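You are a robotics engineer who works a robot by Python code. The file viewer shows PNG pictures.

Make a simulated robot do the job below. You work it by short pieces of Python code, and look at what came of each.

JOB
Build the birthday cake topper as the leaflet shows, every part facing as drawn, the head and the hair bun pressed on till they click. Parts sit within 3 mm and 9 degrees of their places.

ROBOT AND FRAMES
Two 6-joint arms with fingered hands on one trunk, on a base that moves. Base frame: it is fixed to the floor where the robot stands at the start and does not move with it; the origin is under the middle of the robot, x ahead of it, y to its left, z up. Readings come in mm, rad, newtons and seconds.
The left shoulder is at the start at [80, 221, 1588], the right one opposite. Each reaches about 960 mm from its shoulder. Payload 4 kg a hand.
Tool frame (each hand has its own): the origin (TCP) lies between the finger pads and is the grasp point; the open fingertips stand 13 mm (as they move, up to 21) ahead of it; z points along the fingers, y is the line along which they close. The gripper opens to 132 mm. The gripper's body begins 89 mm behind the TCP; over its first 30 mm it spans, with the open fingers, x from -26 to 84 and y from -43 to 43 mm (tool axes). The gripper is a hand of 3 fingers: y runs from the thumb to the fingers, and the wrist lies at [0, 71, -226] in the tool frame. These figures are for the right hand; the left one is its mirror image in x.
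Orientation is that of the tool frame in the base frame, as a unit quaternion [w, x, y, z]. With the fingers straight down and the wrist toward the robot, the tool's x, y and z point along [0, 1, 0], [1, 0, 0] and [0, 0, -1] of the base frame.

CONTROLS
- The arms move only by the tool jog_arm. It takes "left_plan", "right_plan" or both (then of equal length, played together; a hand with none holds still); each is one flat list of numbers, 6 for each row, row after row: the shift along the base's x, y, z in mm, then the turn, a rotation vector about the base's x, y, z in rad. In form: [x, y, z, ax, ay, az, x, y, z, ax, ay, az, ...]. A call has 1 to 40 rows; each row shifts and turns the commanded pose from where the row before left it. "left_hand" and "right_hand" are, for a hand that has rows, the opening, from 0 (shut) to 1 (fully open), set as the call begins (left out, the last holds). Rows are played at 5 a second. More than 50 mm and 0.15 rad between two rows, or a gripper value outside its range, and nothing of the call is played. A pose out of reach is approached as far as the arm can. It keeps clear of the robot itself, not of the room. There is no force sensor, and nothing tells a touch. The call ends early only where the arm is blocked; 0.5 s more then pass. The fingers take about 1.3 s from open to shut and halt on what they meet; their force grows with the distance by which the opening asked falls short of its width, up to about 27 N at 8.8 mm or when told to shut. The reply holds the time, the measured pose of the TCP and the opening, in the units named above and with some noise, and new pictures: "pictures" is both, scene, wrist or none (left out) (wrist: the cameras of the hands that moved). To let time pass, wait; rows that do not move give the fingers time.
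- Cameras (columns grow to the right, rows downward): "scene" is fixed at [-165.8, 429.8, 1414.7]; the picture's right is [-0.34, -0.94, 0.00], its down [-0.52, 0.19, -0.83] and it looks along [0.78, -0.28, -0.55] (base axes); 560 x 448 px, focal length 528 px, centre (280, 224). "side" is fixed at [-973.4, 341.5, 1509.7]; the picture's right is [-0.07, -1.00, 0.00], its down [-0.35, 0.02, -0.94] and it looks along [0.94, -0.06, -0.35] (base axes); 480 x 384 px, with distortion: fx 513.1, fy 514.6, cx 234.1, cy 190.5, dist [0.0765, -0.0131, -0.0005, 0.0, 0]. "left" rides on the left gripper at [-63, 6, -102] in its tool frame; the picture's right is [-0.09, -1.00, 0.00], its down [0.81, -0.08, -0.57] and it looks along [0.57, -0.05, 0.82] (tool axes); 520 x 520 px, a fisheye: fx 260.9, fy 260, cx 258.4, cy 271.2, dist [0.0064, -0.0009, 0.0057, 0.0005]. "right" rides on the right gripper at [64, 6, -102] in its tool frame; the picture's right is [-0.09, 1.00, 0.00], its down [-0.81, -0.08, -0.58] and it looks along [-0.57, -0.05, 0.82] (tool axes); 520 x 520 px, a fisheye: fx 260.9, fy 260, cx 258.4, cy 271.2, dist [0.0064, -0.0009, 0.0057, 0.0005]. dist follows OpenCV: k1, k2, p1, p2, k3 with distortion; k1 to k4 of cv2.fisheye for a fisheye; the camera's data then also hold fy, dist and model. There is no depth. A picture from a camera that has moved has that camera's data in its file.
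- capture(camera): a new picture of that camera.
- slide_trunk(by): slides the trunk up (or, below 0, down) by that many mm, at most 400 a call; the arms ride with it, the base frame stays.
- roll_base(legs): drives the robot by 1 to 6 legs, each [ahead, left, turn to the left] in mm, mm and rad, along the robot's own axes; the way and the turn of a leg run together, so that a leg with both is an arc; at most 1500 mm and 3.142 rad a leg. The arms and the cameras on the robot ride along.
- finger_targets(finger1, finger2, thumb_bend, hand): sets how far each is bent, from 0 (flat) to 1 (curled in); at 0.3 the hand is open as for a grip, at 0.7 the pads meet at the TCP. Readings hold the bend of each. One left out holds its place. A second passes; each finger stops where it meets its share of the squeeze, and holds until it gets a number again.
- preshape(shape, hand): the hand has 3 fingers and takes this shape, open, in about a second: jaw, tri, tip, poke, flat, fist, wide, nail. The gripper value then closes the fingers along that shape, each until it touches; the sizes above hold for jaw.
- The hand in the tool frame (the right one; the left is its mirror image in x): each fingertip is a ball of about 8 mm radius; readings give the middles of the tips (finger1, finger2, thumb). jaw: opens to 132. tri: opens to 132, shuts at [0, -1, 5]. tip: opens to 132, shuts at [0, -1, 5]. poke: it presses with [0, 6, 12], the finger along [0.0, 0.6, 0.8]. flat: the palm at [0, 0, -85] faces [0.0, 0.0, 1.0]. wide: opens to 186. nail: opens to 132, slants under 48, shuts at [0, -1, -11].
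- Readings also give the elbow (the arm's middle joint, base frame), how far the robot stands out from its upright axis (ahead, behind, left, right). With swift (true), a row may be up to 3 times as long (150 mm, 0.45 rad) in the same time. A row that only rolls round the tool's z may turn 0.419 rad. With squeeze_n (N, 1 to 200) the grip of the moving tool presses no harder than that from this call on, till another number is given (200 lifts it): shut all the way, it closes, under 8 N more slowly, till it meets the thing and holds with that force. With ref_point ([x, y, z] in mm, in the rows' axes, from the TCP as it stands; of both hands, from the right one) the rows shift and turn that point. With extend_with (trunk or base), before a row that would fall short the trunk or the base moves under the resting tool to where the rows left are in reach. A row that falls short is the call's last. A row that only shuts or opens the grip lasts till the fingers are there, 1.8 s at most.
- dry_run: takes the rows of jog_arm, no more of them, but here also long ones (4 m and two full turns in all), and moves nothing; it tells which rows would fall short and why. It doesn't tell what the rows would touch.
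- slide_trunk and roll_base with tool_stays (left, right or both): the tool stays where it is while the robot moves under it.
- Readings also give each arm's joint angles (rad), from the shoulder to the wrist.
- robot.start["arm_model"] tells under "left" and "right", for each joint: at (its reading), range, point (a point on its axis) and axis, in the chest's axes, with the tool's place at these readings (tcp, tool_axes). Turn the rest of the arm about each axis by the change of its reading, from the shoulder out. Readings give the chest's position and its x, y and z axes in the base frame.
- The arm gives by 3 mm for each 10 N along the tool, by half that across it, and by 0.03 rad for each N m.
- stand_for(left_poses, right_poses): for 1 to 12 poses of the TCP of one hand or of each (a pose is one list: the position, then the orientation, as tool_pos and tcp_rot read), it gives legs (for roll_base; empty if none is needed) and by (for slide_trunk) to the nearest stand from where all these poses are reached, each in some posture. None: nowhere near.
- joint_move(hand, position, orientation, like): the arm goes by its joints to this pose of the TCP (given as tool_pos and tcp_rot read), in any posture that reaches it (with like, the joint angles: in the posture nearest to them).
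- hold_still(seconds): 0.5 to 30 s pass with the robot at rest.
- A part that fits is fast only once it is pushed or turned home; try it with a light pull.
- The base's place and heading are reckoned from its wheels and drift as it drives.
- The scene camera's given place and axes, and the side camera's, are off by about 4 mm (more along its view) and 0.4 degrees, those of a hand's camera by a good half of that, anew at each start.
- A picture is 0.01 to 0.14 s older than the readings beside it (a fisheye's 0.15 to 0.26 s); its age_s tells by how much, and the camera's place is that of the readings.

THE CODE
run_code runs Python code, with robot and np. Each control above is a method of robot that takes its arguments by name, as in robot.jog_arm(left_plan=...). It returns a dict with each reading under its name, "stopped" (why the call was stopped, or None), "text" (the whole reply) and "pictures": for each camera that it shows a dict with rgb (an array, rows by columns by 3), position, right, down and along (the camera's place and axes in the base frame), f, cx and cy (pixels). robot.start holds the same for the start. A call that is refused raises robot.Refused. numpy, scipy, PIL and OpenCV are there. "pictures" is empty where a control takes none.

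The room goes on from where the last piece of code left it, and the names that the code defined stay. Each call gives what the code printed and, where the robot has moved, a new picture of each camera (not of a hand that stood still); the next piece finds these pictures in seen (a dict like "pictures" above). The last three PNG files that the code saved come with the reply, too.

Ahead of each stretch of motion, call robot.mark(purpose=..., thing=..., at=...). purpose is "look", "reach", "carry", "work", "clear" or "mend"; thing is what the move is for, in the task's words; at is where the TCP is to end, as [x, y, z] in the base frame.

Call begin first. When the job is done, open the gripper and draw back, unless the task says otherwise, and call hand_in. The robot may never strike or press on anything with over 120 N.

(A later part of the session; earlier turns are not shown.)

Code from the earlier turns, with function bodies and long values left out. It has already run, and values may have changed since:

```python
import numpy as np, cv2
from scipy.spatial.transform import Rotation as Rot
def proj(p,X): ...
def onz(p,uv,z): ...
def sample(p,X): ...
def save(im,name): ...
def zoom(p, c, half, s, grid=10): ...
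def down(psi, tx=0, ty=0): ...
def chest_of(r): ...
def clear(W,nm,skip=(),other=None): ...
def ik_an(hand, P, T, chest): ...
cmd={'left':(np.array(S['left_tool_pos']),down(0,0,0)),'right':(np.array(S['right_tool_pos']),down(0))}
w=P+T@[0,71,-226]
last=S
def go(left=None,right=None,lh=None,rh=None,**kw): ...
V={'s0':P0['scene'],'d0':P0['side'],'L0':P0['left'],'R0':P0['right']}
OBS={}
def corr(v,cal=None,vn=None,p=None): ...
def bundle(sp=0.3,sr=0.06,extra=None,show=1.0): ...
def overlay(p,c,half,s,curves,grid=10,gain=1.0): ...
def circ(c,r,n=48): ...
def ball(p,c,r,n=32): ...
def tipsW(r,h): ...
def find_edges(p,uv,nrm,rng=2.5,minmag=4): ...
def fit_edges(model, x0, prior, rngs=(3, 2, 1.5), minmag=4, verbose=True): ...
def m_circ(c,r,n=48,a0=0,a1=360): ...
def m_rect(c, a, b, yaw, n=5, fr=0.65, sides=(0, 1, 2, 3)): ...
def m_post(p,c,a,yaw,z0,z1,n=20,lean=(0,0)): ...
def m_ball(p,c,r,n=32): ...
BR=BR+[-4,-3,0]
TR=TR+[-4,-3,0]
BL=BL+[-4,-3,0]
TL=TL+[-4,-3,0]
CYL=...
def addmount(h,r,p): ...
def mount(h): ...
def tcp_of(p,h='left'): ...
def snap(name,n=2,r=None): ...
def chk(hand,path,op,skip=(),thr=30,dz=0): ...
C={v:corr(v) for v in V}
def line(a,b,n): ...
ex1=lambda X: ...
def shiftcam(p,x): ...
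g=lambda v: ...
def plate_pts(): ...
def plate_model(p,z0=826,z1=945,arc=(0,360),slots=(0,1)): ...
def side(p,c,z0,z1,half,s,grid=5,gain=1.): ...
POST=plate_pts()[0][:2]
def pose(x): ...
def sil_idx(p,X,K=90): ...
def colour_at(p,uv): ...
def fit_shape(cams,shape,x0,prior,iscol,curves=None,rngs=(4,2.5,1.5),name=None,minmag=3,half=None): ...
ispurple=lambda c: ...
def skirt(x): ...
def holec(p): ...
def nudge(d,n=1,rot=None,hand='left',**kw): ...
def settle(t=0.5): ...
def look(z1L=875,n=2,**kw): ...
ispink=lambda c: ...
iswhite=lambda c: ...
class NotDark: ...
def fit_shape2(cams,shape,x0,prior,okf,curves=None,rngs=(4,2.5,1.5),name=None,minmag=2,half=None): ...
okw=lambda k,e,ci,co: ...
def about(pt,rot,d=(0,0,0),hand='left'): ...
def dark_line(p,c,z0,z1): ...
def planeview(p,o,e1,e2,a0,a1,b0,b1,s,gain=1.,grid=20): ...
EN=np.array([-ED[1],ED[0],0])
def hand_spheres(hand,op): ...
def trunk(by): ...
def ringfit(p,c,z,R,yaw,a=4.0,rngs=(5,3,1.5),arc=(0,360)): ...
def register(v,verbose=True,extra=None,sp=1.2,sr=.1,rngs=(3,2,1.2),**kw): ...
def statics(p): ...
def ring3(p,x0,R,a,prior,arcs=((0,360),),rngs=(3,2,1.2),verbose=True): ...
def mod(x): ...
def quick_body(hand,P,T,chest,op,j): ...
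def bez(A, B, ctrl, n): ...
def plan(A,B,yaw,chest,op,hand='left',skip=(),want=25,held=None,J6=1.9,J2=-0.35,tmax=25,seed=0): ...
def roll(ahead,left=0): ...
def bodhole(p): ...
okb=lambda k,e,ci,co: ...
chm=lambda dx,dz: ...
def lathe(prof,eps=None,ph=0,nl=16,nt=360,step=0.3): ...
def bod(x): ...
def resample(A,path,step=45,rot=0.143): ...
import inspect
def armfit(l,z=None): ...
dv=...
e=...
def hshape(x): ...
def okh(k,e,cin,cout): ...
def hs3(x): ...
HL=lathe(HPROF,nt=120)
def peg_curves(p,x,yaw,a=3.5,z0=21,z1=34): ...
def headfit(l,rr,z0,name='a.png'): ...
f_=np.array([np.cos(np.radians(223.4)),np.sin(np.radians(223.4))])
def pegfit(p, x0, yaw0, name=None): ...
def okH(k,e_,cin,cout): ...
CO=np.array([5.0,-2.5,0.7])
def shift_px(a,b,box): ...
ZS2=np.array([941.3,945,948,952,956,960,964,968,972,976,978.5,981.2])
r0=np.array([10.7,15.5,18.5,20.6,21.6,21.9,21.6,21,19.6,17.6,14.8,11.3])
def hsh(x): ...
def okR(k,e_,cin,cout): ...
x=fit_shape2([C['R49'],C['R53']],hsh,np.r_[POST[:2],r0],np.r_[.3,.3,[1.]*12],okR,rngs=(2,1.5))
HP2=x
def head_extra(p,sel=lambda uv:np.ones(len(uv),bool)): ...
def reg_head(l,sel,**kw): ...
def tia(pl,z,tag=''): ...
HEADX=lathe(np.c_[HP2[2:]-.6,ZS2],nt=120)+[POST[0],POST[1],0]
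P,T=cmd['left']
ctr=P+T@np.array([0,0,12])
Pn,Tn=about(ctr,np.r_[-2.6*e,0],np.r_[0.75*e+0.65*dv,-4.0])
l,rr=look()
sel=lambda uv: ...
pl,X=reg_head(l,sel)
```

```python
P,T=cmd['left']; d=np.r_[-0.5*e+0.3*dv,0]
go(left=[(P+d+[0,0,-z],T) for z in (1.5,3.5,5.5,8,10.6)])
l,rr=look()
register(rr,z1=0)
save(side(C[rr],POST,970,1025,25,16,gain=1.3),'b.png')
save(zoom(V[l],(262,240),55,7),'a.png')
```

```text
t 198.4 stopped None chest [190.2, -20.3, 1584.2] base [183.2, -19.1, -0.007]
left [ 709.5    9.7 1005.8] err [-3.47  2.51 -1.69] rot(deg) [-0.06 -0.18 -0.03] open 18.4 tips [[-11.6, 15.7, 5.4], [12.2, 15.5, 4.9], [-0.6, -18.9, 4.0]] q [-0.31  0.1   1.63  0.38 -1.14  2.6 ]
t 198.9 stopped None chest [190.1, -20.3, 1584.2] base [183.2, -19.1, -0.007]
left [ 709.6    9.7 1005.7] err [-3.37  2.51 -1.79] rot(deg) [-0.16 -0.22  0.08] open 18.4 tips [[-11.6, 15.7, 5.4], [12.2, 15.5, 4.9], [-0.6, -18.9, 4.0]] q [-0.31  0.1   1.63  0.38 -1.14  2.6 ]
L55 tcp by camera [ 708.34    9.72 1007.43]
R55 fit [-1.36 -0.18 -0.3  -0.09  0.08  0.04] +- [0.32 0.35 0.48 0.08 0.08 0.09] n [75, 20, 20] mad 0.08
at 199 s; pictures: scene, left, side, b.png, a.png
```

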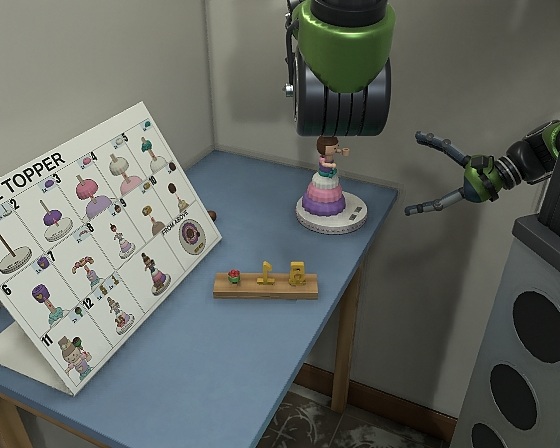

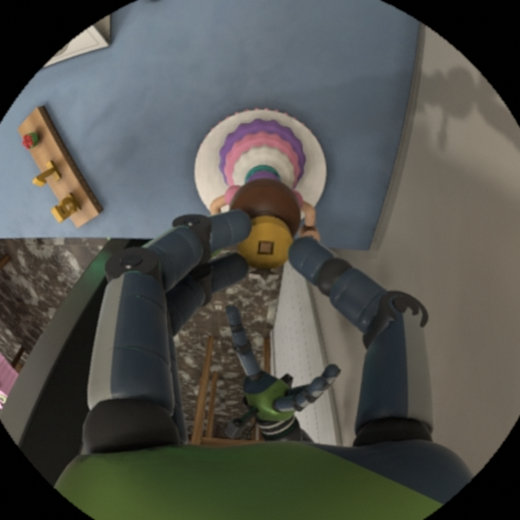

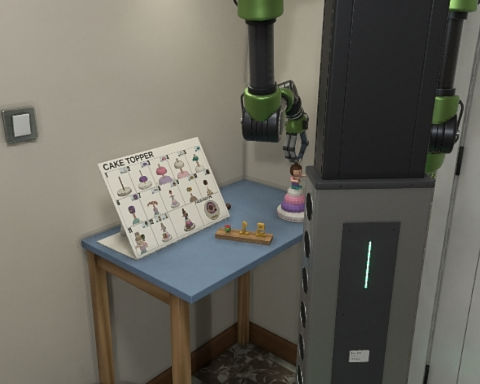

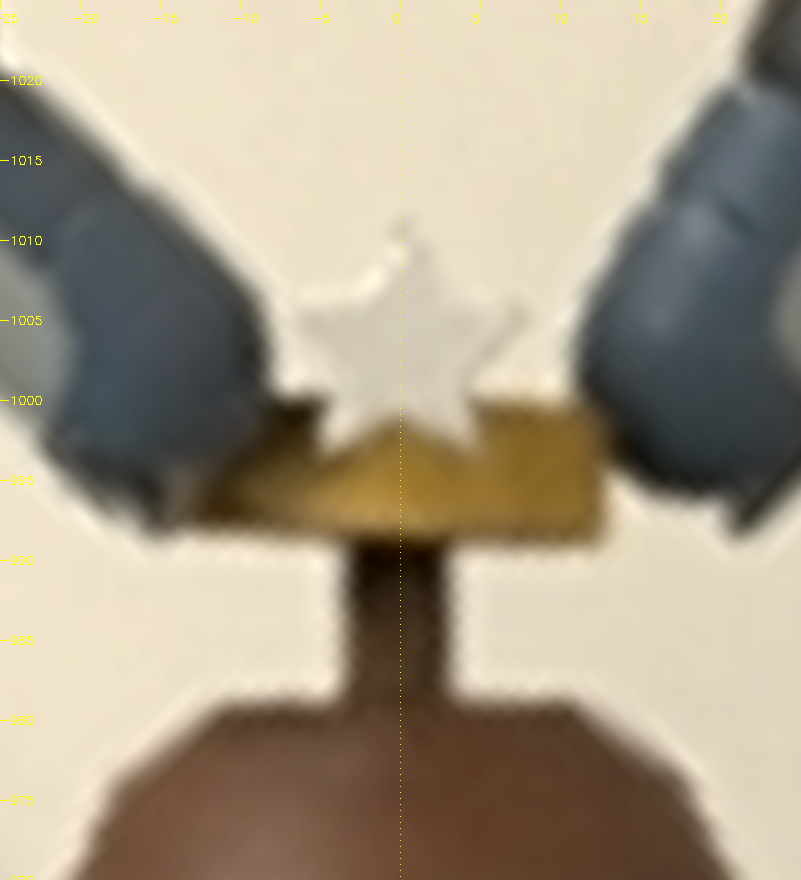

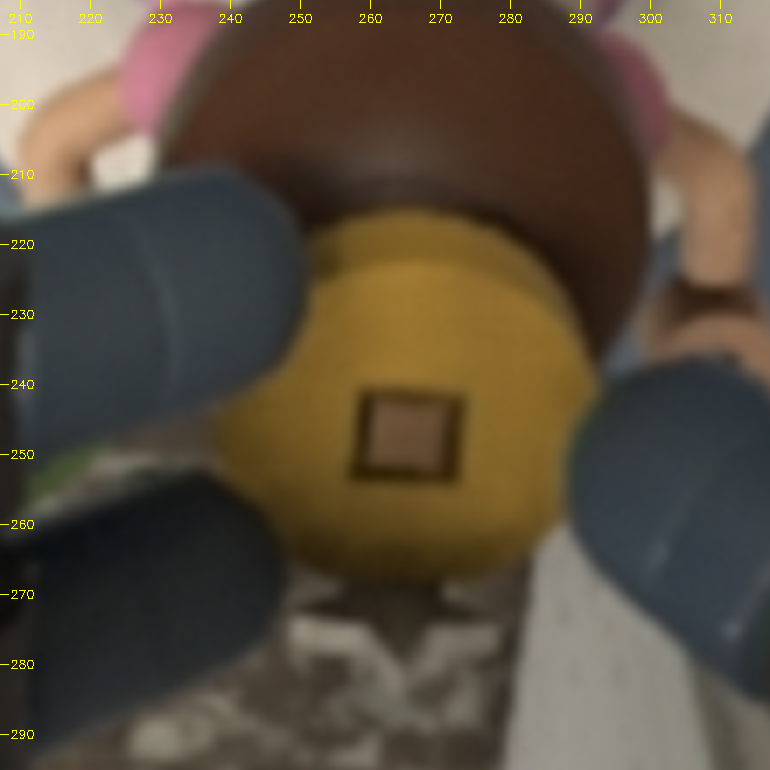

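```python
P,T=cmd['left']
go(left=[(P+[0,0,-z],T) for z in (4,7.5,9.8)])
l,rr=look()
register(rr,z1=0)
save(side(C[rr],POST,965,1020,25,16,gain=1.3),'b.png')
BN0=np.array([761.4,245.3])
out=[]
for k,v in V.items():
    if v['rgb'].shape[0]==520:
        uv=proj(v,np.r_[BN0,808]); d=v['position']-np.r_[BN0,808]
        if np.hypot(uv[0]-260,uv[1]-265)<255: out.append((round(np.linalg.norm(d)),k,round(np.degrees(np.arctan2(d[1],d[0]))),round(np.degrees(np.arcsin(d[2]/np.linalg.norm(d))))))
print(sorted(out)[:10])
ks=[o[1] for o in sorted(out)[:4]]
save(np.hstack([np.clip(zoom(V[k],proj(V[k],np.r_[BN0+[2,-1],808.5]),20,9,None)*1.6,0,255).astype(np.uint8) for k in ks]),'a.png')
print(BR,TR,BL,TL)
save(np.hstack([cv2.resize(V[k]['rgb'][270:470,330:520],None,fx=4,fy=4,interpolation=cv2.INTER_CUBIC) for k in ('L41','L42')]),'c.png')
```

```text
t 199.9 stopped None chest [190.3, -20.4, 1584.2] base [183.2, -19.1, -0.007]
left [709.2   8.9 998.6] err [-3.77  1.71  0.91] rot(deg) [-0.12 -0.33 -0.02] open 18.4 tips [[-11.6, 15.7, 5.4], [12.8, 14.9, 5.6], [-0.8, -19.4, 3.7]] q [-0.31  0.1   1.61  0.39 -1.11  2.59]
t 200.4 stopped None chest [190.3, -20.4, 1584.2] base [183.2, -19.1, -0.007]
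left [709.    9.  998.5] err [-3.97  1.81  0.81] rot(deg) [-0.1  -0.07 -0.03] open 18.4 tips [[-11.6, 15.7, 5.4], [12.8, 14.9, 5.6], [-0.8, -19.4, 3.7]] q [-0.31  0.1   1.61  0.39 -1.11  2.59]
L56 tcp by camera [708.9   10.13 996.45]
R56 fit [-1.44 -0.2  -0.13 -0.1   0.12  0.01] +- [0.33 0.35 0.5  0.08 0.09 0.09] n [74, 20, 20] mad 0.09
[(95, 'L29', -12, 77), (138, 'L28', -44, 62), (236, 'L42', -143, 30), (236, 'L43', -144, 30), (250, 'L41', -143, 35), (303, 'L27', -44, 77), (304, 'L30', -43, 77), (310, 'L1', -170, 42), (347, 'L16', -121, 48), (347, 'L50', -130, 18)]
[681.46 242.62 803.49] [ 784.35  350.07 1063.95] [377.96 532.45 804.51] [ 480.85  639.9  1064.97]
at 200 s; pictures: scene, left, side, b.png, a.png, c.png
```

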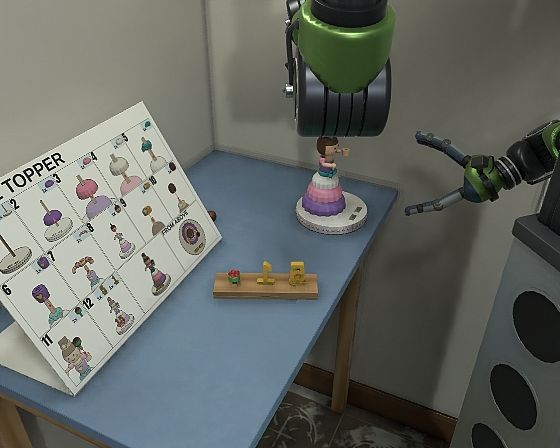

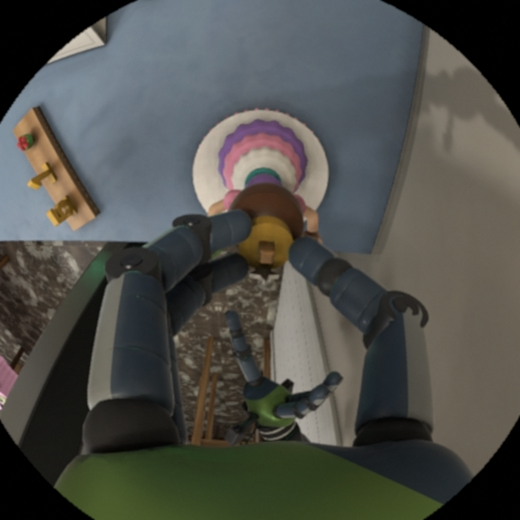

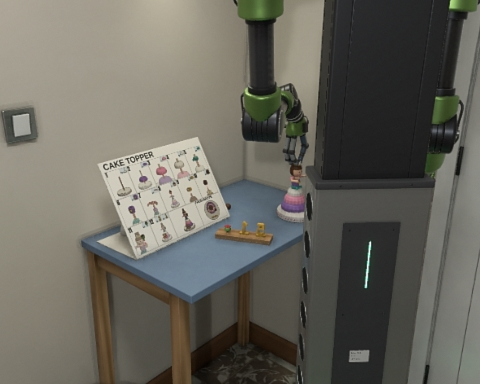

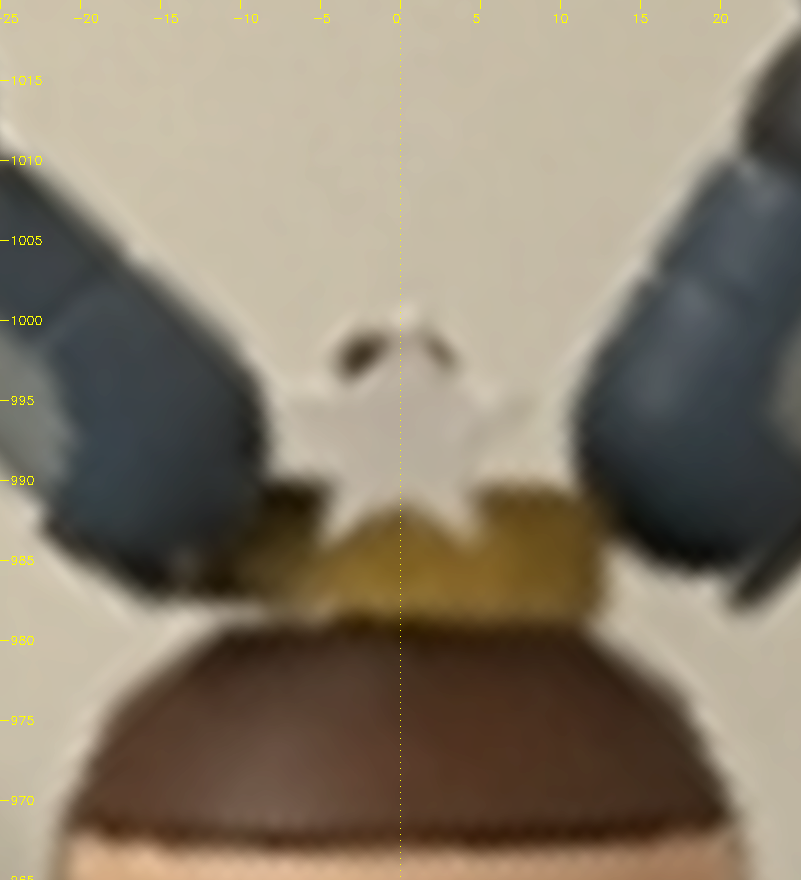

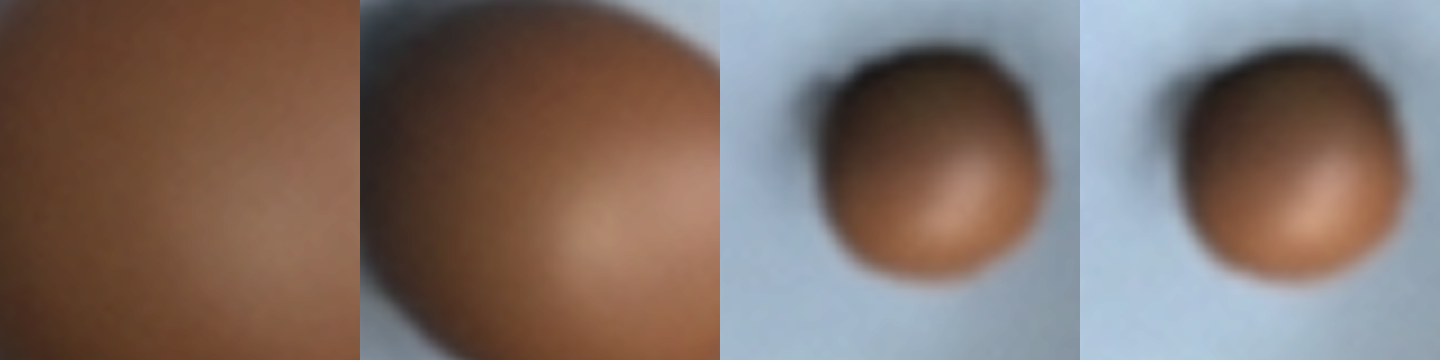

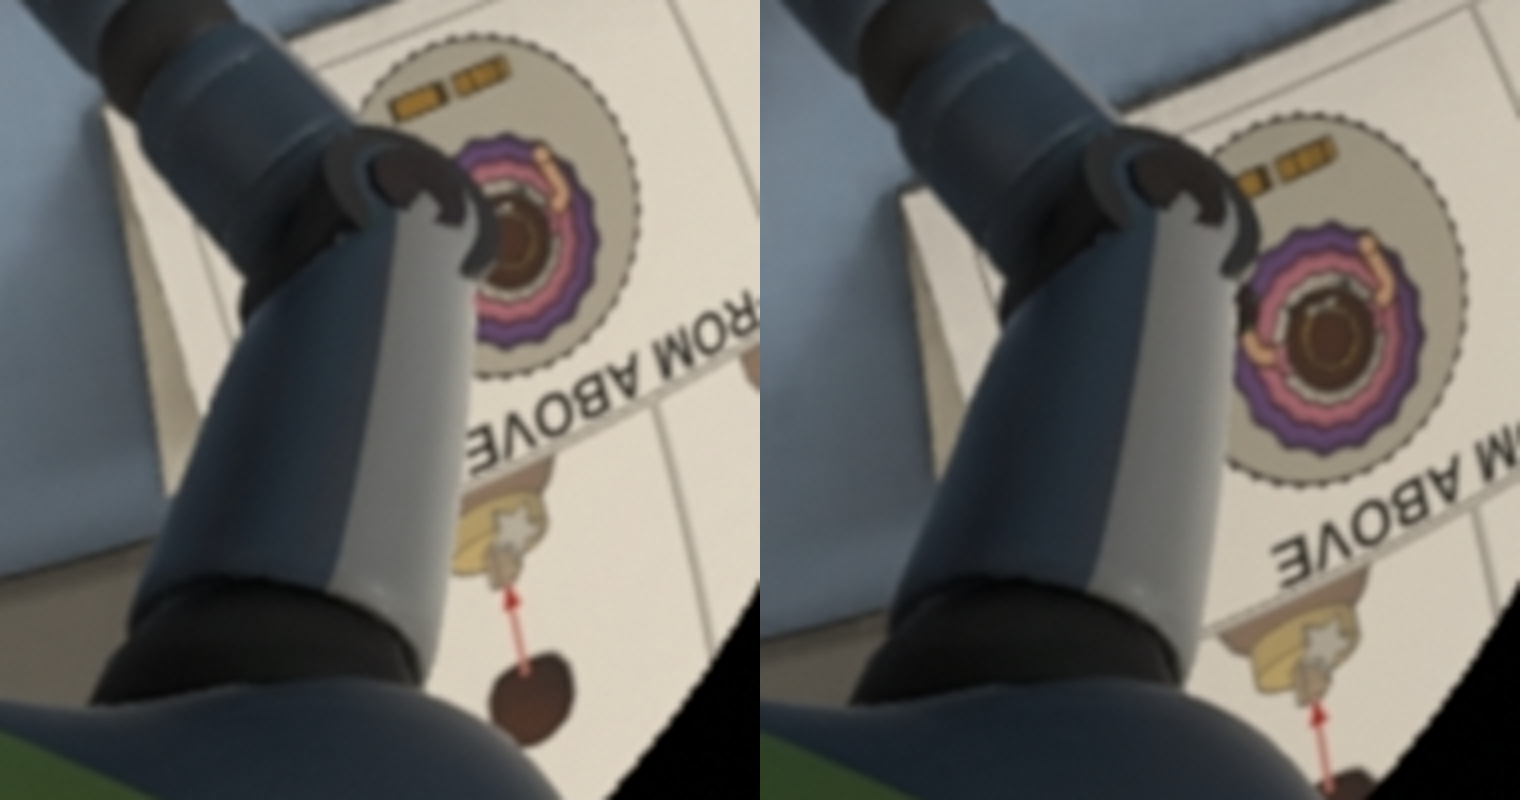

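```python
ims=[]
for k in ('L29','L28'):
    c=proj(corr(k,vn={}),np.r_[BN0+[2.5,-1.5],808.5]); print(c)
    im=zoom(V[k],c,50 if k=='L29' else 35,7 if k=='L29' else 10,10); ims.append(np.clip(im*1.7,0,255).astype(np.uint8))
save(np.hstack(ims),'a.png')
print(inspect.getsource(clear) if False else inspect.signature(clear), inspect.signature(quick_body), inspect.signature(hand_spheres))
print([k for k in OBS] if isinstance(OBS,dict) else type(OBS))
for psi in range(-120,150,15):
    o=[]
    for dz in (0,30,80):
        Pq=np.r_[BN0,815+dz]; Tq=down(psi)
        j,D=ik_an('left',Pq+CO,Tq,chm(0,0))
        if j is None: o.append(('D',round(D))); continue
        W_,nm=quick_body('left',Pq,Tq,chm(0,0),40,j)
        cl=clear(W_,nm,('table','bun'),None); k=min(cl,key=lambda k:cl[k][0])
        o.append((round(D),round(float(j['J6']),2),k,round(cl[k][0]),cl[k][1]))
    print(psi,o)
```

```text
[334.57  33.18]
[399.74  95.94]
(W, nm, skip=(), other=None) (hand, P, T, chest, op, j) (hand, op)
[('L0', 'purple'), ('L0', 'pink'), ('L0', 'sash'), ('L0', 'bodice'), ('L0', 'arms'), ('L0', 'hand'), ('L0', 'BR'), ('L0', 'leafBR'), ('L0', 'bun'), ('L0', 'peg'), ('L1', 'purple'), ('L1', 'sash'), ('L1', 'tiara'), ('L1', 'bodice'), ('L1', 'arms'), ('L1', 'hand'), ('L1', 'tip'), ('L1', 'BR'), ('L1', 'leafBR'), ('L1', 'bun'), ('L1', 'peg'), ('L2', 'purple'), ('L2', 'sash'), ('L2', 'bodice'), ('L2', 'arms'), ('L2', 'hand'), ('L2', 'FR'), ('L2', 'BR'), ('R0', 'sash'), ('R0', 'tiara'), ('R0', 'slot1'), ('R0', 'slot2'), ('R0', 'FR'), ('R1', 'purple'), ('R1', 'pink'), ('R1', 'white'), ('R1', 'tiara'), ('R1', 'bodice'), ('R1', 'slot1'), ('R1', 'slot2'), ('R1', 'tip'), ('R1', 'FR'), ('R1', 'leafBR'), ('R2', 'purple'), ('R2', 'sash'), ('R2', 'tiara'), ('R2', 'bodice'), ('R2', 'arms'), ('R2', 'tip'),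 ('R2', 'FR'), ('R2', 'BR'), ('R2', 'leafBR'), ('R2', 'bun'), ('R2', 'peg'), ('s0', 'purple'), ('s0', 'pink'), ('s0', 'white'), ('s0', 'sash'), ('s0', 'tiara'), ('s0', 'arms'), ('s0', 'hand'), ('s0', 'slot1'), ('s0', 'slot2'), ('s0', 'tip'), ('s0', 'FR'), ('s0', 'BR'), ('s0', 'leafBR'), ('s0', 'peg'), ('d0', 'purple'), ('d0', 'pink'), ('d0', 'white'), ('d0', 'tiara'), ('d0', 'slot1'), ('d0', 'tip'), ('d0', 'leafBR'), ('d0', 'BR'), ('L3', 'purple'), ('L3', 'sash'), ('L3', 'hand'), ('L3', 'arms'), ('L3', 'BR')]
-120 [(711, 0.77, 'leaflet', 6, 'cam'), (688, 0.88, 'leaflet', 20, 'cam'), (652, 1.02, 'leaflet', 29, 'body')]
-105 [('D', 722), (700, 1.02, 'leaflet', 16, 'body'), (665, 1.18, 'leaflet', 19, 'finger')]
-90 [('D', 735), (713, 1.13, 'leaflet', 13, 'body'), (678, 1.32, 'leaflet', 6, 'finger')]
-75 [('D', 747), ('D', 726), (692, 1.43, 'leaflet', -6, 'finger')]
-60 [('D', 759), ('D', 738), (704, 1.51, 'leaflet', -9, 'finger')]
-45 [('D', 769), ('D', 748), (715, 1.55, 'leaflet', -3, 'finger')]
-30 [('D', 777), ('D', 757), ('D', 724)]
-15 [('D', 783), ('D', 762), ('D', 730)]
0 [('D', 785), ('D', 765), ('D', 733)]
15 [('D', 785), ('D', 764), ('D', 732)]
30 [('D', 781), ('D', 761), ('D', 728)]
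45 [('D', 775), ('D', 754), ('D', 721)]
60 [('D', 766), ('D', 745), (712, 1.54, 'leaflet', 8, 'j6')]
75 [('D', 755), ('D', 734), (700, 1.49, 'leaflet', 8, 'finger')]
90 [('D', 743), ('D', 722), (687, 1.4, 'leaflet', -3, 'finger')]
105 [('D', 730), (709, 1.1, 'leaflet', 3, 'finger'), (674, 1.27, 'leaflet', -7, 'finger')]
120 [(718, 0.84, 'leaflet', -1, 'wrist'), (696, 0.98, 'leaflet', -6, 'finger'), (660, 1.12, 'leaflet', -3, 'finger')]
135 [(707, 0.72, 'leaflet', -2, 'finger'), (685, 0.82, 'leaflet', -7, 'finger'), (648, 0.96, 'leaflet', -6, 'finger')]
at 200 s; pictures: a.png
```

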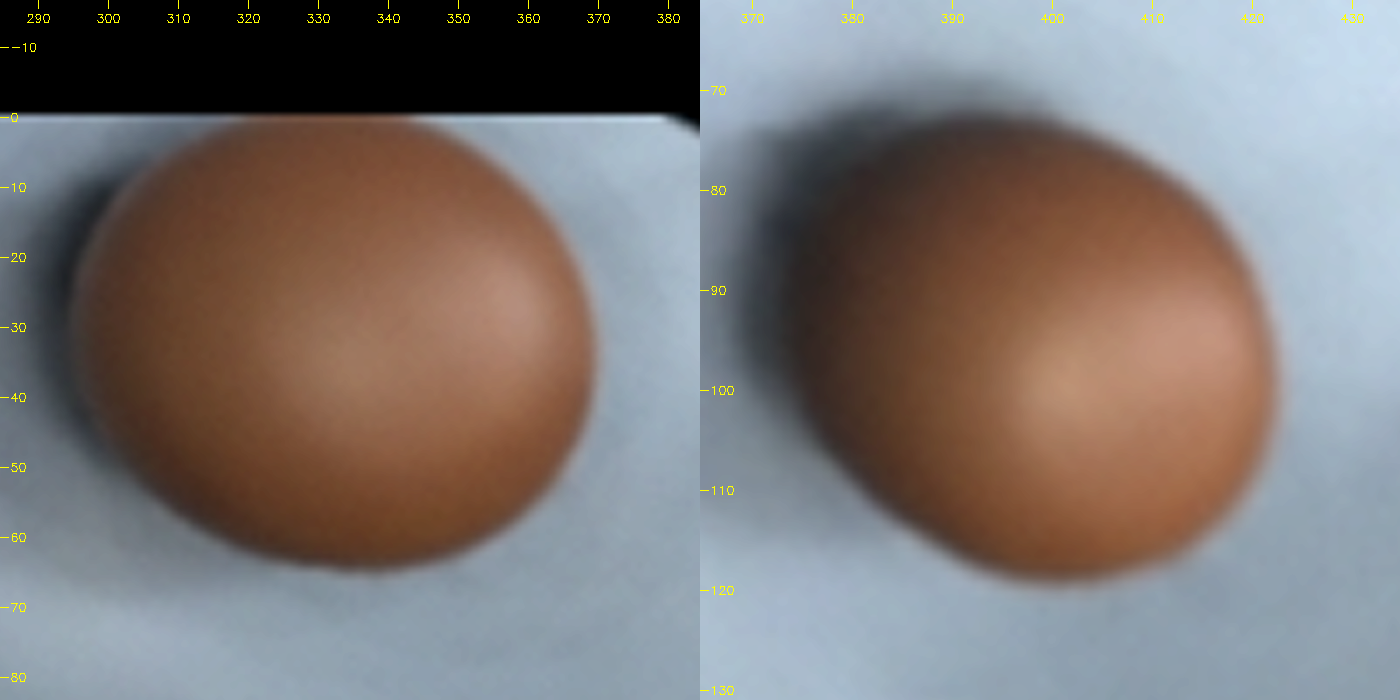

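```python
ZB=np.array([799,802,805,808,811,814,817,819.5,821])
rb=np.array([9,10.8,11.5,11.5,10.8,9.3,7,4,0.5])
def bsh(x): return lathe(np.c_[x[2:-1],799+(ZB-799)*x[-1]],nt=90)+[x[0],x[1],0]
cams=[C['L41'],C['R49'],C['L38'],C['L40']]
x=fit_shape2(cams,bsh,np.r_[BN0,rb,1],np.r_[2,2,[1.]*9,.1],okh,rngs=(3,2,1.5),name='a.png')
BP=x
for dzc in (-70,-120):
  for psi in range(-45,75,15):
    o=[]
    for dz in (0,30,80,130):
        Pq=np.r_[BN0,815+dz]; Tq=down(psi)
        j,D=ik_an('left',Pq+CO,Tq,chm(0,dzc))
        if j is None: o.append(('D',round(D))); continue
        W_,nm=quick_body('left',Pq,Tq,chm(0,dzc),36,j)
        cl=clear(W_,nm,('table','bun'),None); k=min(cl,key=lambda k:cl[k][0])
        o.append((round(D),round(float(j['J6']),2),k,round(cl[k][0]),cl[k][1]))
    print(dzc,psi,o)
```

```text
fit [761.25 244.04   7.81   9.47  10.87  11.1   11.27  11.07   7.8    3.36  -6.85   1.  ] 
 +- [0.09 0.12 0.18 0.17 0.09 0.11 0.07 0.11 0.67 1.25 0.2  0.01] n [61, 71, 75, 70] [] mad 0.17
-70 -45 [('D', 722), (703, 1.66, 'leaflet', -8, 'finger'), (672, 1.85, 'leaflet', -3, 'finger'), (645, 1.99, 'leaflet', 19, 'tip')]
-70 -30 [('D', 730), (711, 1.69, 'leaflet', -10, 'finger'), (682, 1.91, 'leaflet', 8, 'tip'), (654, 2.07, 'leaflet', 25, 'tip')]
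-70 -15 [('D', 736), (717, 1.69, 'leaflet', -3, 'finger'), (688, 1.95, 'leaflet', 16, 'tip'), (661, 2.13, 'leaflet', 31, 'tip')]
-70 0 [('D', 739), (720, 1.66, 'leaflet', 9, 'finger'), (691, 1.97, 'leaflet', 24, 'tip'), (664, 2.15, 'leaflet', 37, 'tip')]
-70 15 [('D', 738), (720, 1.67, 'leaflet', 15, 'clamp'), (690, 1.97, 'leaflet', 29, 'clamp'), (663, 2.15, 'leaflet', 43, 'tip')]
-70 30 [('D', 735), (716, 1.69, 'leaflet', 8, 'j6'), (686, 1.94, 'leaflet', 29, 'clamp'), (659, 2.11, 'leaflet', 39, 'finger')]
-70 45 [('D', 728), (709, 1.69, 'leaflet', -11, 'j6'), (679, 1.89, 'leaflet', 15, 'j6'), (651, 2.05, 'leaflet', 26, 'finger')]
-70 60 [(718, 1.47, 'leaflet', -27, 'j6'), (699, 1.64, 'leaflet', -28, 'j6'), (669, 1.82, 'leaflet', 5, 'j6'), (641, 1.96, 'leaflet', 14, 'finger')]
-120 -45 [(690, 1.74, 'leaflet', 5, 'finger'), (672, 1.85, 'leaflet', -8, 'finger'), (645, 1.99, 'leaflet', -3, 'finger'), (620, 2.12, 'leaflet', 19, 'tip')]
-120 -30 [(699, 1.8, 'leaflet', -4, 'finger'), (682, 1.91, 'leaflet', -10, 'finger'), (654, 2.07, 'leaflet', 8, 'tip'), (630, 2.21, 'leaflet', 25, 'tip')]
-120 -15 [(705, 1.82, 'leaflet', -6, 'finger'), (688, 1.95, 'leaflet', -3, 'finger'), (661, 2.13, 'leaflet', 16, 'tip'), (637, 2.27, 'leaflet', 31, 'tip')]
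-120 0 [(708, 1.83, 'leaflet', 1, 'finger'), (691, 1.97, 'leaflet', 9, 'finger'), (664, 2.15, 'leaflet', 24, 'tip'), (640, 2.3, 'leaflet', 37, 'tip')]
-120 15 [(708, 1.83, 'leaflet', 11, 'clamp'), (690, 1.97, 'leaflet', 15, 'clamp'), (663, 2.15, 'leaflet', 29, 'clamp'), (639, 2.29, 'leaflet', 43, 'tip')]
-120 30 [(704, 1.82, 'leaflet', 10, 'j6'), (686, 1.94, 'leaflet', 9, 'j6'), (659, 2.11, 'leaflet', 29, 'clamp'), (635, 2.25, 'leaflet', 39, 'finger')]
-120 45 [(697, 1.78, 'leaflet', -7, 'j6'), (679, 1.89, 'leaflet', -9, 'j6'), (651, 2.05, 'leaflet', 14, 'j6'), (627, 2.18, 'leaflet', 26, 'finger')]
-120 60 [(687, 1.72, 'leaflet', -22, 'j6'), (669, 1.82, 'leaflet', -26, 'j6'), (641, 1.96, 'leaflet', 4, 'j6'), (616, 2.08, 'leaflet', 14, 'finger')]
at 200 s; pictures: none, as the robot has not moved
```

```python
BN0=BP[:2].copy()
res=[]
for dzc in (0,-50,-100):
  for psi in list(range(-150,-75,10))+list(range(-10,150,10)):
    for lean in (0,6,12):
      for az in ([0] if lean==0 else range(0,360,30)):
        ax=np.array([-np.sin(np.radians(az)),np.cos(np.radians(az)),0])
        Tq=Rot.from_rotvec(np.radians(lean)*ax).as_matrix()@down(psi)   # top of hand leans toward az
        tips=np.array([[12,15.4,4.7],[-12,15.4,4.7],[0,-19.5,4.7]])@Tq.T
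        Pq=np.r_[BN0,0]-Tq@np.array([0,1.5,4.7]); Pq[2]=811.5-tips[:,2].min()
        m=99; ok=True
        for dz in (0,25):
            Pz=Pq+np.r_[-EN[:2]*dz*.3,dz]
            j,D=ik_an('left',Pz+CO,Tq,chm(0,dzc))
            if j is None or D>705 or j['J6']>1.85 or j['J6']<.3 or j['J2']<-.35: ok=False;break
            W_,nm=quick_body('left',Pz,Tq,chm(0,dzc),34,j)
            cl=clear(W_,nm,('table','bun'),None); k=min(cl,key=lambda k:cl[k][0])
            if cl[k][0]<m: m=cl[k][0]; w=(k,cl[k][1])
        if ok: res.append((round(m,1),dzc,psi,lean,az,w,round(np.ptp(tips[:,2]),1),round(D),round(float(j['J6']),2)))
for dzc in (0,-50,-100):
    for lean in (0,6,12):
        for r_ in sorted([r_ for r_ in res if r_[1]==dzc and r_[3]==lean],reverse=True)[:4]: print(r_)
save(np.hstack([V['L28']['rgb'],V['L27']['rgb'],V['L16']['rgb']]),'a.png')
```

```text
(np.float64(-1.3), 0, 140, 0, 0, ('leaflet', 'finger'), np.float64(0.0), 687, 0.74)
(np.float64(-4.3), 0, -130, 0, 0, ('leaflet', 'cam'), np.float64(0.0), 688, 0.76)
(np.float64(-14.6), 0, -140, 0, 0, ('leaflet', 'cam'), np.float64(0.0), 683, 0.65)
(np.float64(-19.2), 0, -150, 0, 0, ('leaflet', 'cam'), np.float64(0.0), 678, 0.55)
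(np.float64(14.0), 0, -120, 6, 210, ('leaflet', 'cam'), np.float64(3.8), 686, 0.86)
(np.float64(10.0), 0, -120, 6, 180, ('leaflet', 'cam'), np.float64(2.9), 682, 0.82)
(np.float64(8.7), 0, -110, 6, 180, ('leaflet', 'body'), np.float64(2.4), 688, 0.93)
(np.float64(6.4), 0, -130, 6, 240, ('leaflet', 'cam'), np.float64(3.8), 686, 0.79)
(np.float64(16.5), 0, -130, 12, 240, ('leaflet', 'cam'), np.float64(7.6), 688, 0.84)
(np.float64(16.2), 0, -120, 12, 210, ('leaflet', 'body'), np.float64(7.5), 681, 0.87)
(np.float64(13.1), 0, -110, 12, 210, ('leaflet', 'body'), np.float64(7.2), 687, 0.97)
(np.float64(12.1), 0, -130, 12, 210, ('leaflet', 'cam'), np.float64(7.7), 675, 0.75)
(np.float64(15.4), -50, -110, 0, 0, ('leaflet', 'cam'), np.float64(0.0), 667, 1.11)
(np.float64(14.2), -50, -100, 0, 0, ('leaflet', 'body'), np.float64(0.0), 676, 1.21)
(np.float64(11.3), -50, -90, 0, 0, ('leaflet', 'body'), np.float64(0.0), 685, 1.3)
(np.float64(5.8), -50, -120, 0, 0, ('leaflet', 'cam'), np.float64(0.0), 659, 1.01)
(np.float64(25.6), -50, -100, 6, 300, ('leaflet', 'body'), np.float64(3.6), 689, 1.27)
(np.float64(24.3), -50, -110, 6, 270, ('leaflet', 'cam'), np.float64(3.9), 673, 1.16)
(np.float64(22.5), -50, -100, 6, 270, ('leaflet', 'body'), np.float64(3.8), 682, 1.26)
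(np.float64(21.6), -50, -110, 6, 300, ('leaflet', 'cam'), np.float64(3.3), 680, 1.18)
(np.float64(33.4), -50, -110, 12, 270, ('leaflet', 'cam'), np.float64(7.7), 681, 1.21)
(np.float64(31.6), -50, -100, 12, 270, ('leaflet', 'body'), np.float64(7.6), 691, 1.3)
(np.float64(25.0), -50, -110, 12, 240, ('leaflet', 'body'), np.float64(7.6), 665, 1.16)
(np.float64(24.9), -50, -120, 12, 240, ('leaflet', 'cam'), np.float64(7.3), 658, 1.05)
(np.float64(15.4), -100, -110, 0, 0, ('leaflet', 'cam'), np.float64(0.0), 634, 1.24)
(np.float64(14.2), -100, -100, 0, 0, ('leaflet', 'body'), np.float64(0.0), 643, 1.34)
(np.float64(11.3), -100, -90, 0, 0, ('leaflet', 'body'), np.float64(0.0), 652, 1.44)
(np.float64(8.8), -100, -80, 0, 0, ('leaflet', 'body'), np.float64(0.0), 661, 1.53)
(np.float64(25.8), -100, -100, 6, 330, ('leaflet', 'body'), np.float64(2.4), 661, 1.4)
(np.float64(25.6), -100, -100, 6, 300, ('leaflet', 'body'), np.float64(3.6), 656, 1.4)
(np.float64(24.3), -100, -110, 6, 270, ('leaflet', 'cam'), np.float64(3.9), 639, 1.28)
(np.float64(22.8), -100, -90, 6, 330, ('leaflet', 'body'), np.float64(2.9), 671, 1.49)
(np.float64(37.1), -100, -100, 12, 300, ('leaflet', 'body'), np.float64(7.2), 672, 1.45)
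(np.float64(34.4), -100, -90, 12, 330, ('leaflet', 'body'), np.float64(5.8), 691, 1.53)
(np.float64(33.4), -100, -110, 12, 270, ('leaflet', 'cam'), np.float64(7.7), 647, 1.32)
(np.float64(32.2), -100, 40, 12, 270, ('leaflet', 'clamp'), np.float64(6.6), 690, 1.79)
at 200 s; pictures: a.png
```

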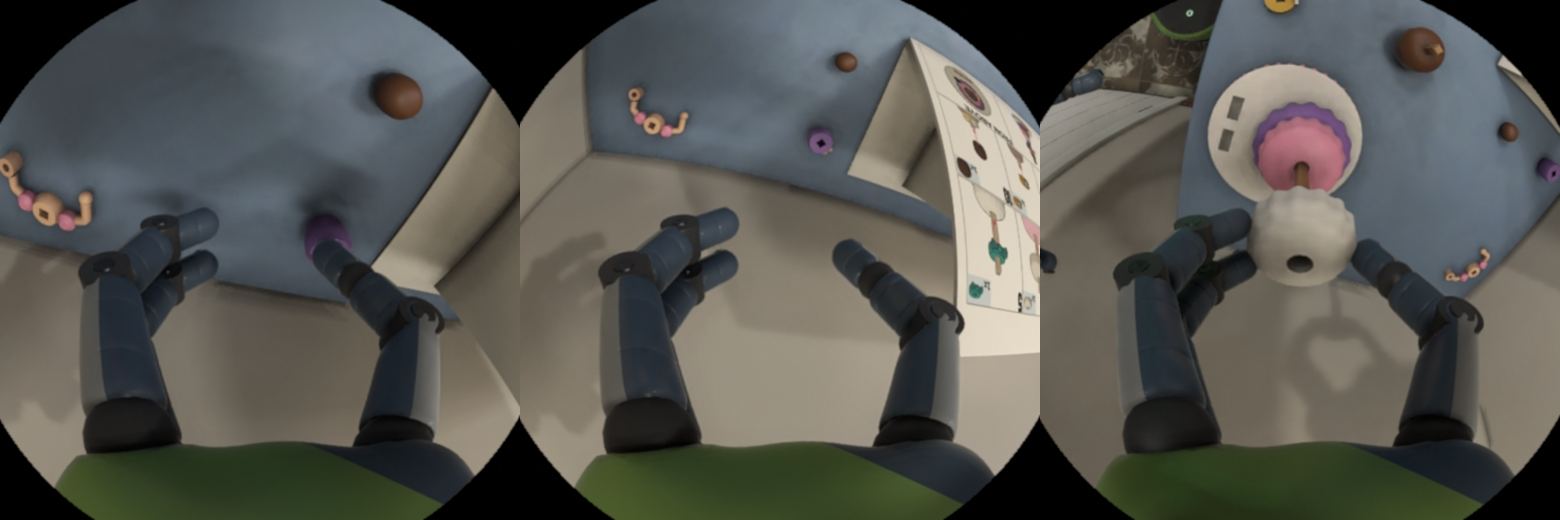

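```python
def bun_grasp(psi,lean,az,zt=811.5):
    ax=np.array([-np.sin(np.radians(az)),np.cos(np.radians(az)),0])
    Tq=Rot.from_rotvec(np.radians(lean)*ax).as_matrix()@down(psi)
    tips=np.array([[12,15.4,4.7],[-12,15.4,4.7],[0,-19.5,4.7]])@Tq.T
    Pq=np.r_[BN0,0]-Tq@np.array([0,1.5,4.7]); Pq[2]=zt-tips[:,2].min()
    return Pq,Tq,tips[:,2]+Pq[2]-799
res=[]
for dzc in (-60,-80,-100,-120):
  for psi in range(10,71,5):
    for lean in (4,6,8,10):
      for az in range(180,331,15):
        Pq,Tq,hs=bun_grasp(psi,lean,az)
        m=99; ok=True; Dm=0; Jm=0
        for dz in (0,20):
            Pz=Pq+np.r_[-EN[:2]*dz*.3,dz]
            j,D=ik_an('left',Pz+CO,Tq,chm(0,dzc))
            if j is None or D>703 or j['J6']>1.84: ok=False;break
            Dm=max(Dm,D); Jm=max(Jm,j['J6'])
            W_,nm=quick_body('left',Pz,Tq,chm(0,dzc),34,j)
            cl=clear(W_,nm,('table','bun'),None); k=min(cl,key=lambda k:cl[k][0])
            if cl[k][0]<m: m=cl[k][0]; w=(k,cl[k][1])
        if ok: res.append((round(float(m),1),dzc,psi,lean,az,w,hs.round(1).tolist(),round(Dm),round(float(Jm),2)))
for lean in (4,6,8,10):
    for r_ in sorted([r_ for r_ in res if r_[3]==lean],reverse=True)[:6]: print(r_)
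pr=V[rr]; print(pr['position'],pr['along'],pr['right'],pr['down'])
for hd in (30,45,60,75,90):
    print(hd,[tuple(proj(pr,pr['position']+200*np.array([np.cos(np.radians(hd))*np.cos(np.radians(el)),np.sin(np.radians(hd))*np.cos(np.radians(el)),np.sin(np.radians(el))])).round().astype(int).tolist()) for el in (0,10,20,30,40)])
```

```text
(13.7, -100, 25, 4, 225, ('leaflet', 'clamp'), [15.1, 14.5, 12.5], 702, 1.83)
(13.5, -100, 30, 4, 240, ('leaflet', 'j6'), [15.0, 14.2, 12.5], 703, 1.82)
(11.1, -100, 25, 4, 210, ('leaflet', 'j6'), [15.0, 14.9, 12.5], 700, 1.83)
(9.3, -100, 30, 4, 225, ('leaflet', 'j6'), [15.1, 14.6, 12.5], 700, 1.82)
(7.2, -100, 35, 4, 240, ('leaflet', 'j6'), [15.1, 14.4, 12.5], 701, 1.81)
(6.9, -100, 25, 4, 195, ('leaflet', 'j6'), [14.8, 15.0, 12.5], 699, 1.84)
(17.8, -100, 25, 6, 240, ('leaflet', 'clamp'), [16.2, 14.8, 12.5], 700, 1.83)
(17.2, -100, 20, 6, 240, ('leaflet', 'clamp'), [16.1, 14.5, 12.5], 702, 1.84)
(16.9, -100, 30, 6, 240, ('leaflet', 'j6'), [16.3, 15.0, 12.5], 698, 1.82)
(16.0, -100, 35, 6, 255, ('leaflet', 'j6'), [16.1, 14.5, 12.5], 701, 1.8)
(15.0, -100, 25, 6, 225, ('leaflet', 'clamp'), [16.4, 15.5, 12.5], 696, 1.83)
(10.9, -100, 30, 6, 225, ('leaflet', 'j6'), [16.3, 15.7, 12.5], 694, 1.82)
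(23.4, -100, 30, 8, 255, ('leaflet', 'clamp'), [17.1, 14.8, 12.5], 700, 1.81)
(23.3, -100, 25, 8, 255, ('leaflet', 'clamp'), [16.9, 14.3, 12.5], 703, 1.83)
(21.6, -100, 35, 8, 255, ('leaflet', 'j6'), [17.3, 15.1, 12.5], 698, 1.8)
(20.9, -100, 40, 8, 270, ('leaflet', 'j6'), [16.9, 14.3, 12.5], 703, 1.78)
(20.2, -100, 25, 8, 240, ('leaflet', 'clamp'), [17.4, 15.5, 12.5], 695, 1.83)
(20.1, -100, 20, 8, 240, ('leaflet', 'clamp'), [17.3, 15.1, 12.5], 697, 1.84)
(27.8, -100, 40, 10, 270, ('leaflet', 'j6'), [18.0, 14.8, 12.5], 701, 1.78)
(27.1, -120, 45, 10, 285, ('leaflet', 'j6'), [17.3, 13.7, 12.5], 696, 1.84)
(26.5, -100, 25, 10, 255, ('leaflet', 'clamp'), [18.0, 14.8, 12.5], 700, 1.82)
(26.3, -100, 30, 10, 255, ('leaflet', 'clamp'), [18.3, 15.3, 12.5], 698, 1.81)
(25.7, -100, 35, 10, 255, ('leaflet', 'clamp'), [18.5, 15.8, 12.5], 695, 1.8)
(24.5, -120, 50, 10, 300, ('leaflet', 'j6'), [16.5, 12.6, 12.5], 703, 1.81)
[ 505.9 -176.9  985.3] [ 0.79  0.3  -0.53] [ 0.61 -0.46  0.65] [-0.04 -0.84 -0.55]
30 [(341, 145), (376, 115), (412, 84), (449, 54), (490, 21)]
45 [(289, 95), (323, 62), (360, 31), (399, -1), (443, -34)]
60 [(232, 50), (266, 14), (304, -21), (347, -56), (396, -92)]
75 [(168, 9), (203, -33), (243, -74), (290, -115), (347, -157)]
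90 [(96, -27), (130, -79), (173, -131), (227, -184), (294, -239)]
at 200 s; pictures: none, as the robot has not moved
```

```python
def rotview(p,X0_,half,s,gain=1.5):
    d=np.array(X0_,float)-p['position']; d/=np.linalg.norm(d); e1=np.cross(d,[0,0,1.]); e1/=np.linalg.norm(e1); e2=np.cross(e1,d)
    a=np.arange(-half,half+1e-6,1/s)
    X=np.array(X0_)+a[None,:,None]*e1+a[::-1,None,None]*e2
    im=np.clip(sample(p,X)*float(gain),0,255).astype(np.uint8)
    for g in np.arange(-(half//5)*5,half,5):
        r=int(round((half-g)*s)); cv2.line(im,(0,r),(8,r),(255,255,0),1); cv2.putText(im,'%d'%g,(10,r+4),0,0.4,(255,255,0),1)
        r=int(round((g+half)*s)); cv2.line(im,(r,0),(r,8),(255,255,0),1); cv2.putText(im,'%d'%g,(r-8,22),0,0.4,(255,255,0),1)
    return im
for k in ('L42','L43'): register(k,z1=0,slots=(),arc=(90,200),verbose=False)
ims=[rotview(C[k],np.r_[BN0,810],18,12) for k in ('L42','L43','R49')]
save(np.hstack(ims),'a.png')
# leaflet drawing of step 10, flattened
o=BR; e1=(BL-BR)/np.linalg.norm(BL-BR); e2=(TR-BR)/np.linalg.norm(TR-BR)
save(planeview(C['L41'],o,-e1,e2,-100,0,90,200,7,gain=1.2),'b.png')
```

```text
at 200 s; pictures: a.png, b.png
```

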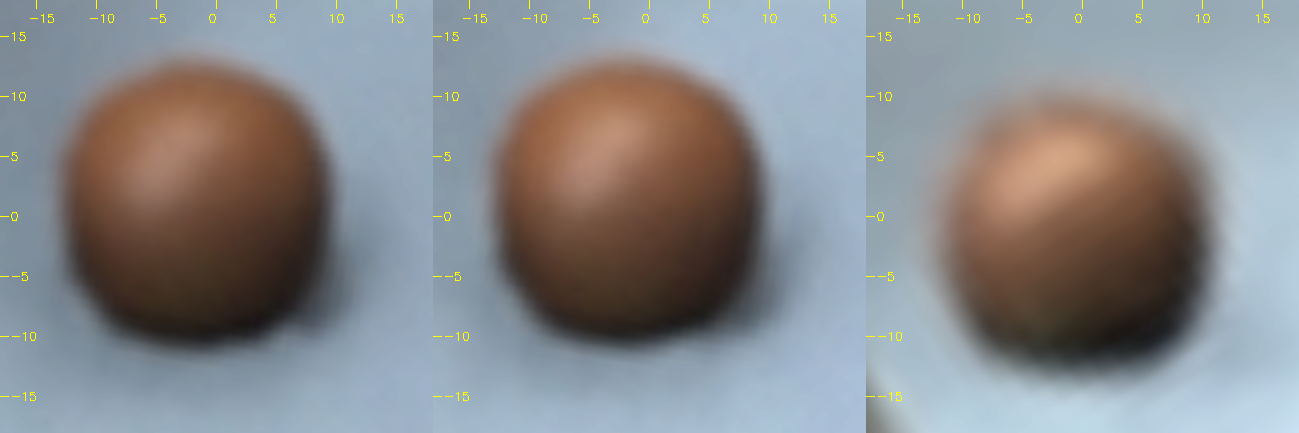

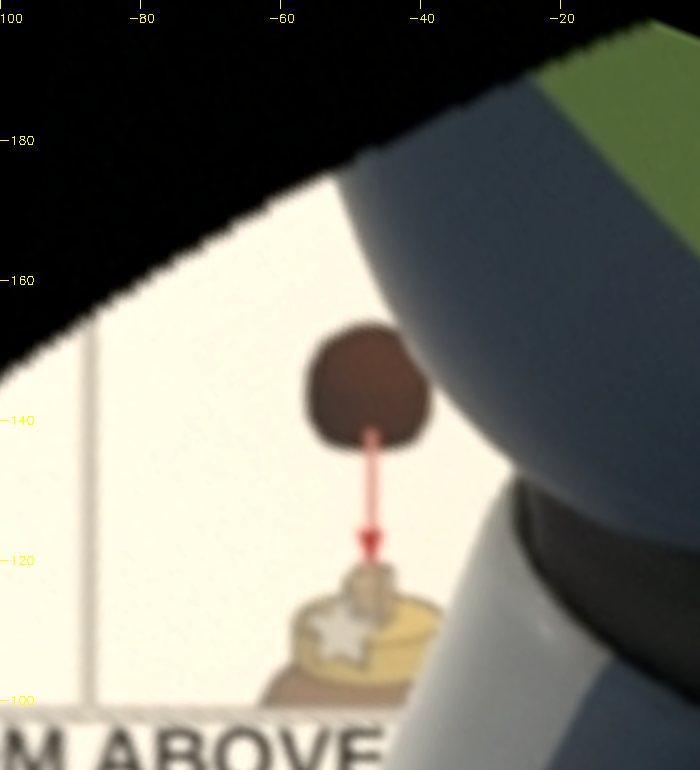

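```python
CYL['tiaraP']=(tuple(POST[:2]),14,981,989.5); CYL['starP']=(tuple(POST[:2]+13.5*f_),7,986,1001.5)
ch=chest_of(last)
Pg,Tg,hs=bun_grasp(30,7,250,811.0); print(Pg,hs)
CO=np.array([5.0,-2.5,0.7])
pre=Pg+np.r_[-EN[:2]*5,20]
P,T=cmd['left']
A1=(P+[0,0,24],T)
Bh=(pre+CO+[0,0,100],Tg)
path=plan(A1,Bh,-103.1,chm(0,0),34,J6=1.83,tmax=25,want=30,seed=1)
full=[(P+[0,0,10],T),A1]+path
chk('left',full,34,thr=35)
for P_,T_ in full[::2]+[full[-1]]:
    j,D=ik_an('left',P_,T_,chm(0,0)); print(P_.round(),'tilt %.0f'%np.degrees(np.arccos(-T_[2,2])),'psi %.0f'%np.degrees(np.arctan2(T_[1,1],T_[0,1])),round(j['J6'],2),round(D))
for dz in (0,-25,-50,-75,-100):
    Pz=pre+[0,0,100+dz]; j,D=ik_an('left',Pz+CO,Tg,chm(0,dz)); W_,nm=quick_body('left',Pz,Tg,chm(0,dz),34,j)
    cl=clear(W_,nm,(),None); print(dz,[(k,round(v[0]),v[1]) for k,v in cl.items() if v[0]<45])
```

```text
[759.76 242.76 817.49] [16.2  14.32 12.  ]
plan cost 578 ctrl [ 42.  18.  12.  -2.  -3.  -7.  -6.   7. -14.   2.  -0. -12.] rows 18 ends [[14.24, 1.08, 540.28], [50.23, 1.82, 689.85]]
left rows 20 ikerr 0.0 q_end [ 0.09  0.54  0.8   0.2  -1.93  0.48] margin [1.55 1.27 0.77 2.16 0.07 0.38] maxstep 0.22
    ['starP 8 tip@0', 'tiaraP 9 tip@0', 'pegP 12 tip@0', 'headP 13 tip@0']
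   dry: every row is in reach
[ 713.    7. 1008.] tilt 3 psi 133 1.04 549
[ 730.   26. 1021.] tilt 3 psi 125 1.15 553
[ 754.   61. 1015.] tilt 2 psi 109 1.32 582
[ 767.   91. 1005.] tilt 1 psi 93 1.48 609
[772. 118. 993.] tilt 1 psi 79 1.61 632
[771. 143. 979.] tilt 3 psi 66 1.71 649
[767. 165. 965.] tilt 5 psi 54 1.78 661
[763. 186. 953.] tilt 6 psi 44 1.81 671
[761. 207. 943.] tilt 7 psi 37 1.83 678
[764. 227. 938.] tilt 7 psi 31 1.82 686
[768. 237. 938.] tilt 7 psi 30 1.82 690
0 [('leaflet', 45, 'tip')]
-25 []
-50 [('leaflet', 43, 'tip')]
-75 [('leaflet', 36, 'clamp'), ('bun', 29, 'tip')]
-100 [('table', 23, 'tip'), ('leaflet', 29, 'clamp'), ('bun', 9, 'tip')]
at 200 s; pictures: scene, side
```

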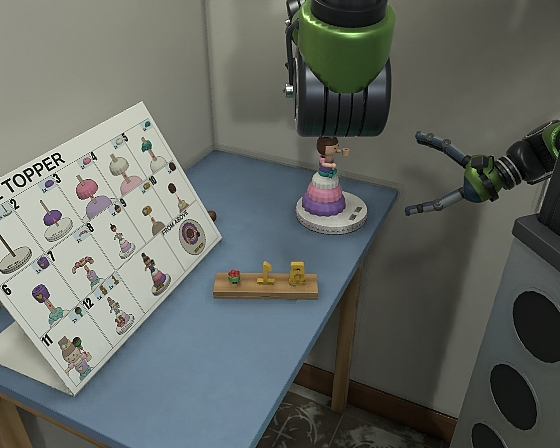

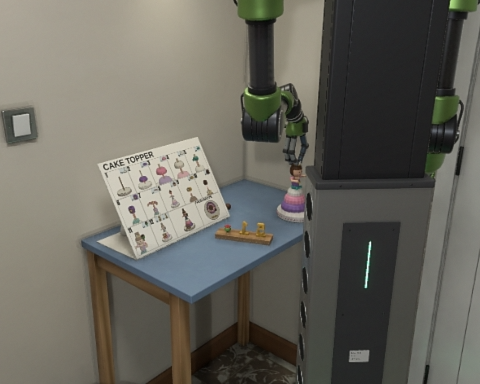

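```python
P,T=cmd['left']
robot.mark(purpose='clear',thing='tiara',at=[709,9,1022])
go(left=[(P,T)],lh=0.26)
robot.mark(purpose='reach',thing='hair bun',at=[float(v) for v in Pg.round()])
go(left=full)
l,rr=look()
register(rr,z1=0)
save(side(C[rr],POST,955,1015,30,13,gain=1.3),'b.png')
BL_=lathe(np.array([[7.6,-8.4]]+[[11.3*np.cos(t),11.3*np.sin(t)] for t in np.radians(np.arange(-40,90,16))]),nt=90)
def bs3(x):
    Q=Rot.from_rotvec(np.radians([x[3],x[4],0])).as_matrix(); return BL_@Q.T+x[:3]
p=corr(l,vn={}); Pt,Tt=tcp_of(V[l])
x=fit_shape2([p],bs3,np.r_[BN0+[2.5,-1.5],807.6,0,0],[4,4,.5,.05,.05],okh,rngs=(5,2,1.5))
print('bun',x[:3],'tcp',Pt,'planned tcp-bun',pre[:2]-BN0,'actual',Pt[:2]-x[:2])
```

```text
t 201.6 stopped None chest [190.0, -20.2, 1584.2] base [183.2, -19.1, -0.007]
left [708.9  10.1 996.4] err [-4.07  2.91 -1.29] rot(deg) [-0.1  -0.07 -0.03] open 33.0 tips [[-12.2, 25.2, 4.9], [12.5, 24.5, 4.3], [-0.2, -26.7, 4.6]] q [-0.31  0.1   1.6   0.39 -1.11  2.59]
t 206.8 stopped None chest [191.4, -20.6, 1585.1] base [183.2, -19.1, -0.007]
left [765.8 238.9 935.2] err [-2.48  2.18 -2.99] rot(deg) [-0.12  0.51  0.17] open 33.1 tips [[-12.2, 25.2, 4.9], [12.5, 24.5, 4.3], [-0.2, -26.7, 4.6]] q [ 0.09  0.54  0.79  0.2  -1.92  0.48]
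t 207.3 stopped None chest [191.4, -20.6, 1585.1] base [183.2, -19.1, -0.007]
left [766.1 238.7 935.3] err [-2.18  1.98 -2.89] rot(deg) [-0.02  0.45  0.17] open 33.1 tips [[-12.2, 25.2, 4.9], [12.5, 24.5, 4.3], [-0.2, -26.7, 4.6]] q [ 0.09  0.55  0.79  0.2  -1.92  0.48]
L57 tcp by camera [767.41 240.14 935.92]
R57 fit [-0.01 -0.3  -0.48 -0.07  0.07 -0.05] +- [0.32 0.34 0.45 0.08 0.08 0.09] n [74, 20, 20] mad 0.07
fit [767.03 243.08 815.93  -0.    -0.  ] 
 +- [0.15 0.28 0.83 0.05 0.05] n [85] [] mad 0.19
bun [767.03 243.08 815.93] tcp [767.41 240.14 935.92] planned tcp-bun [ 2.03 -4.83] actual [ 0.39 -2.94]
at 207 s; pictures: scene, left, side, b.png
```

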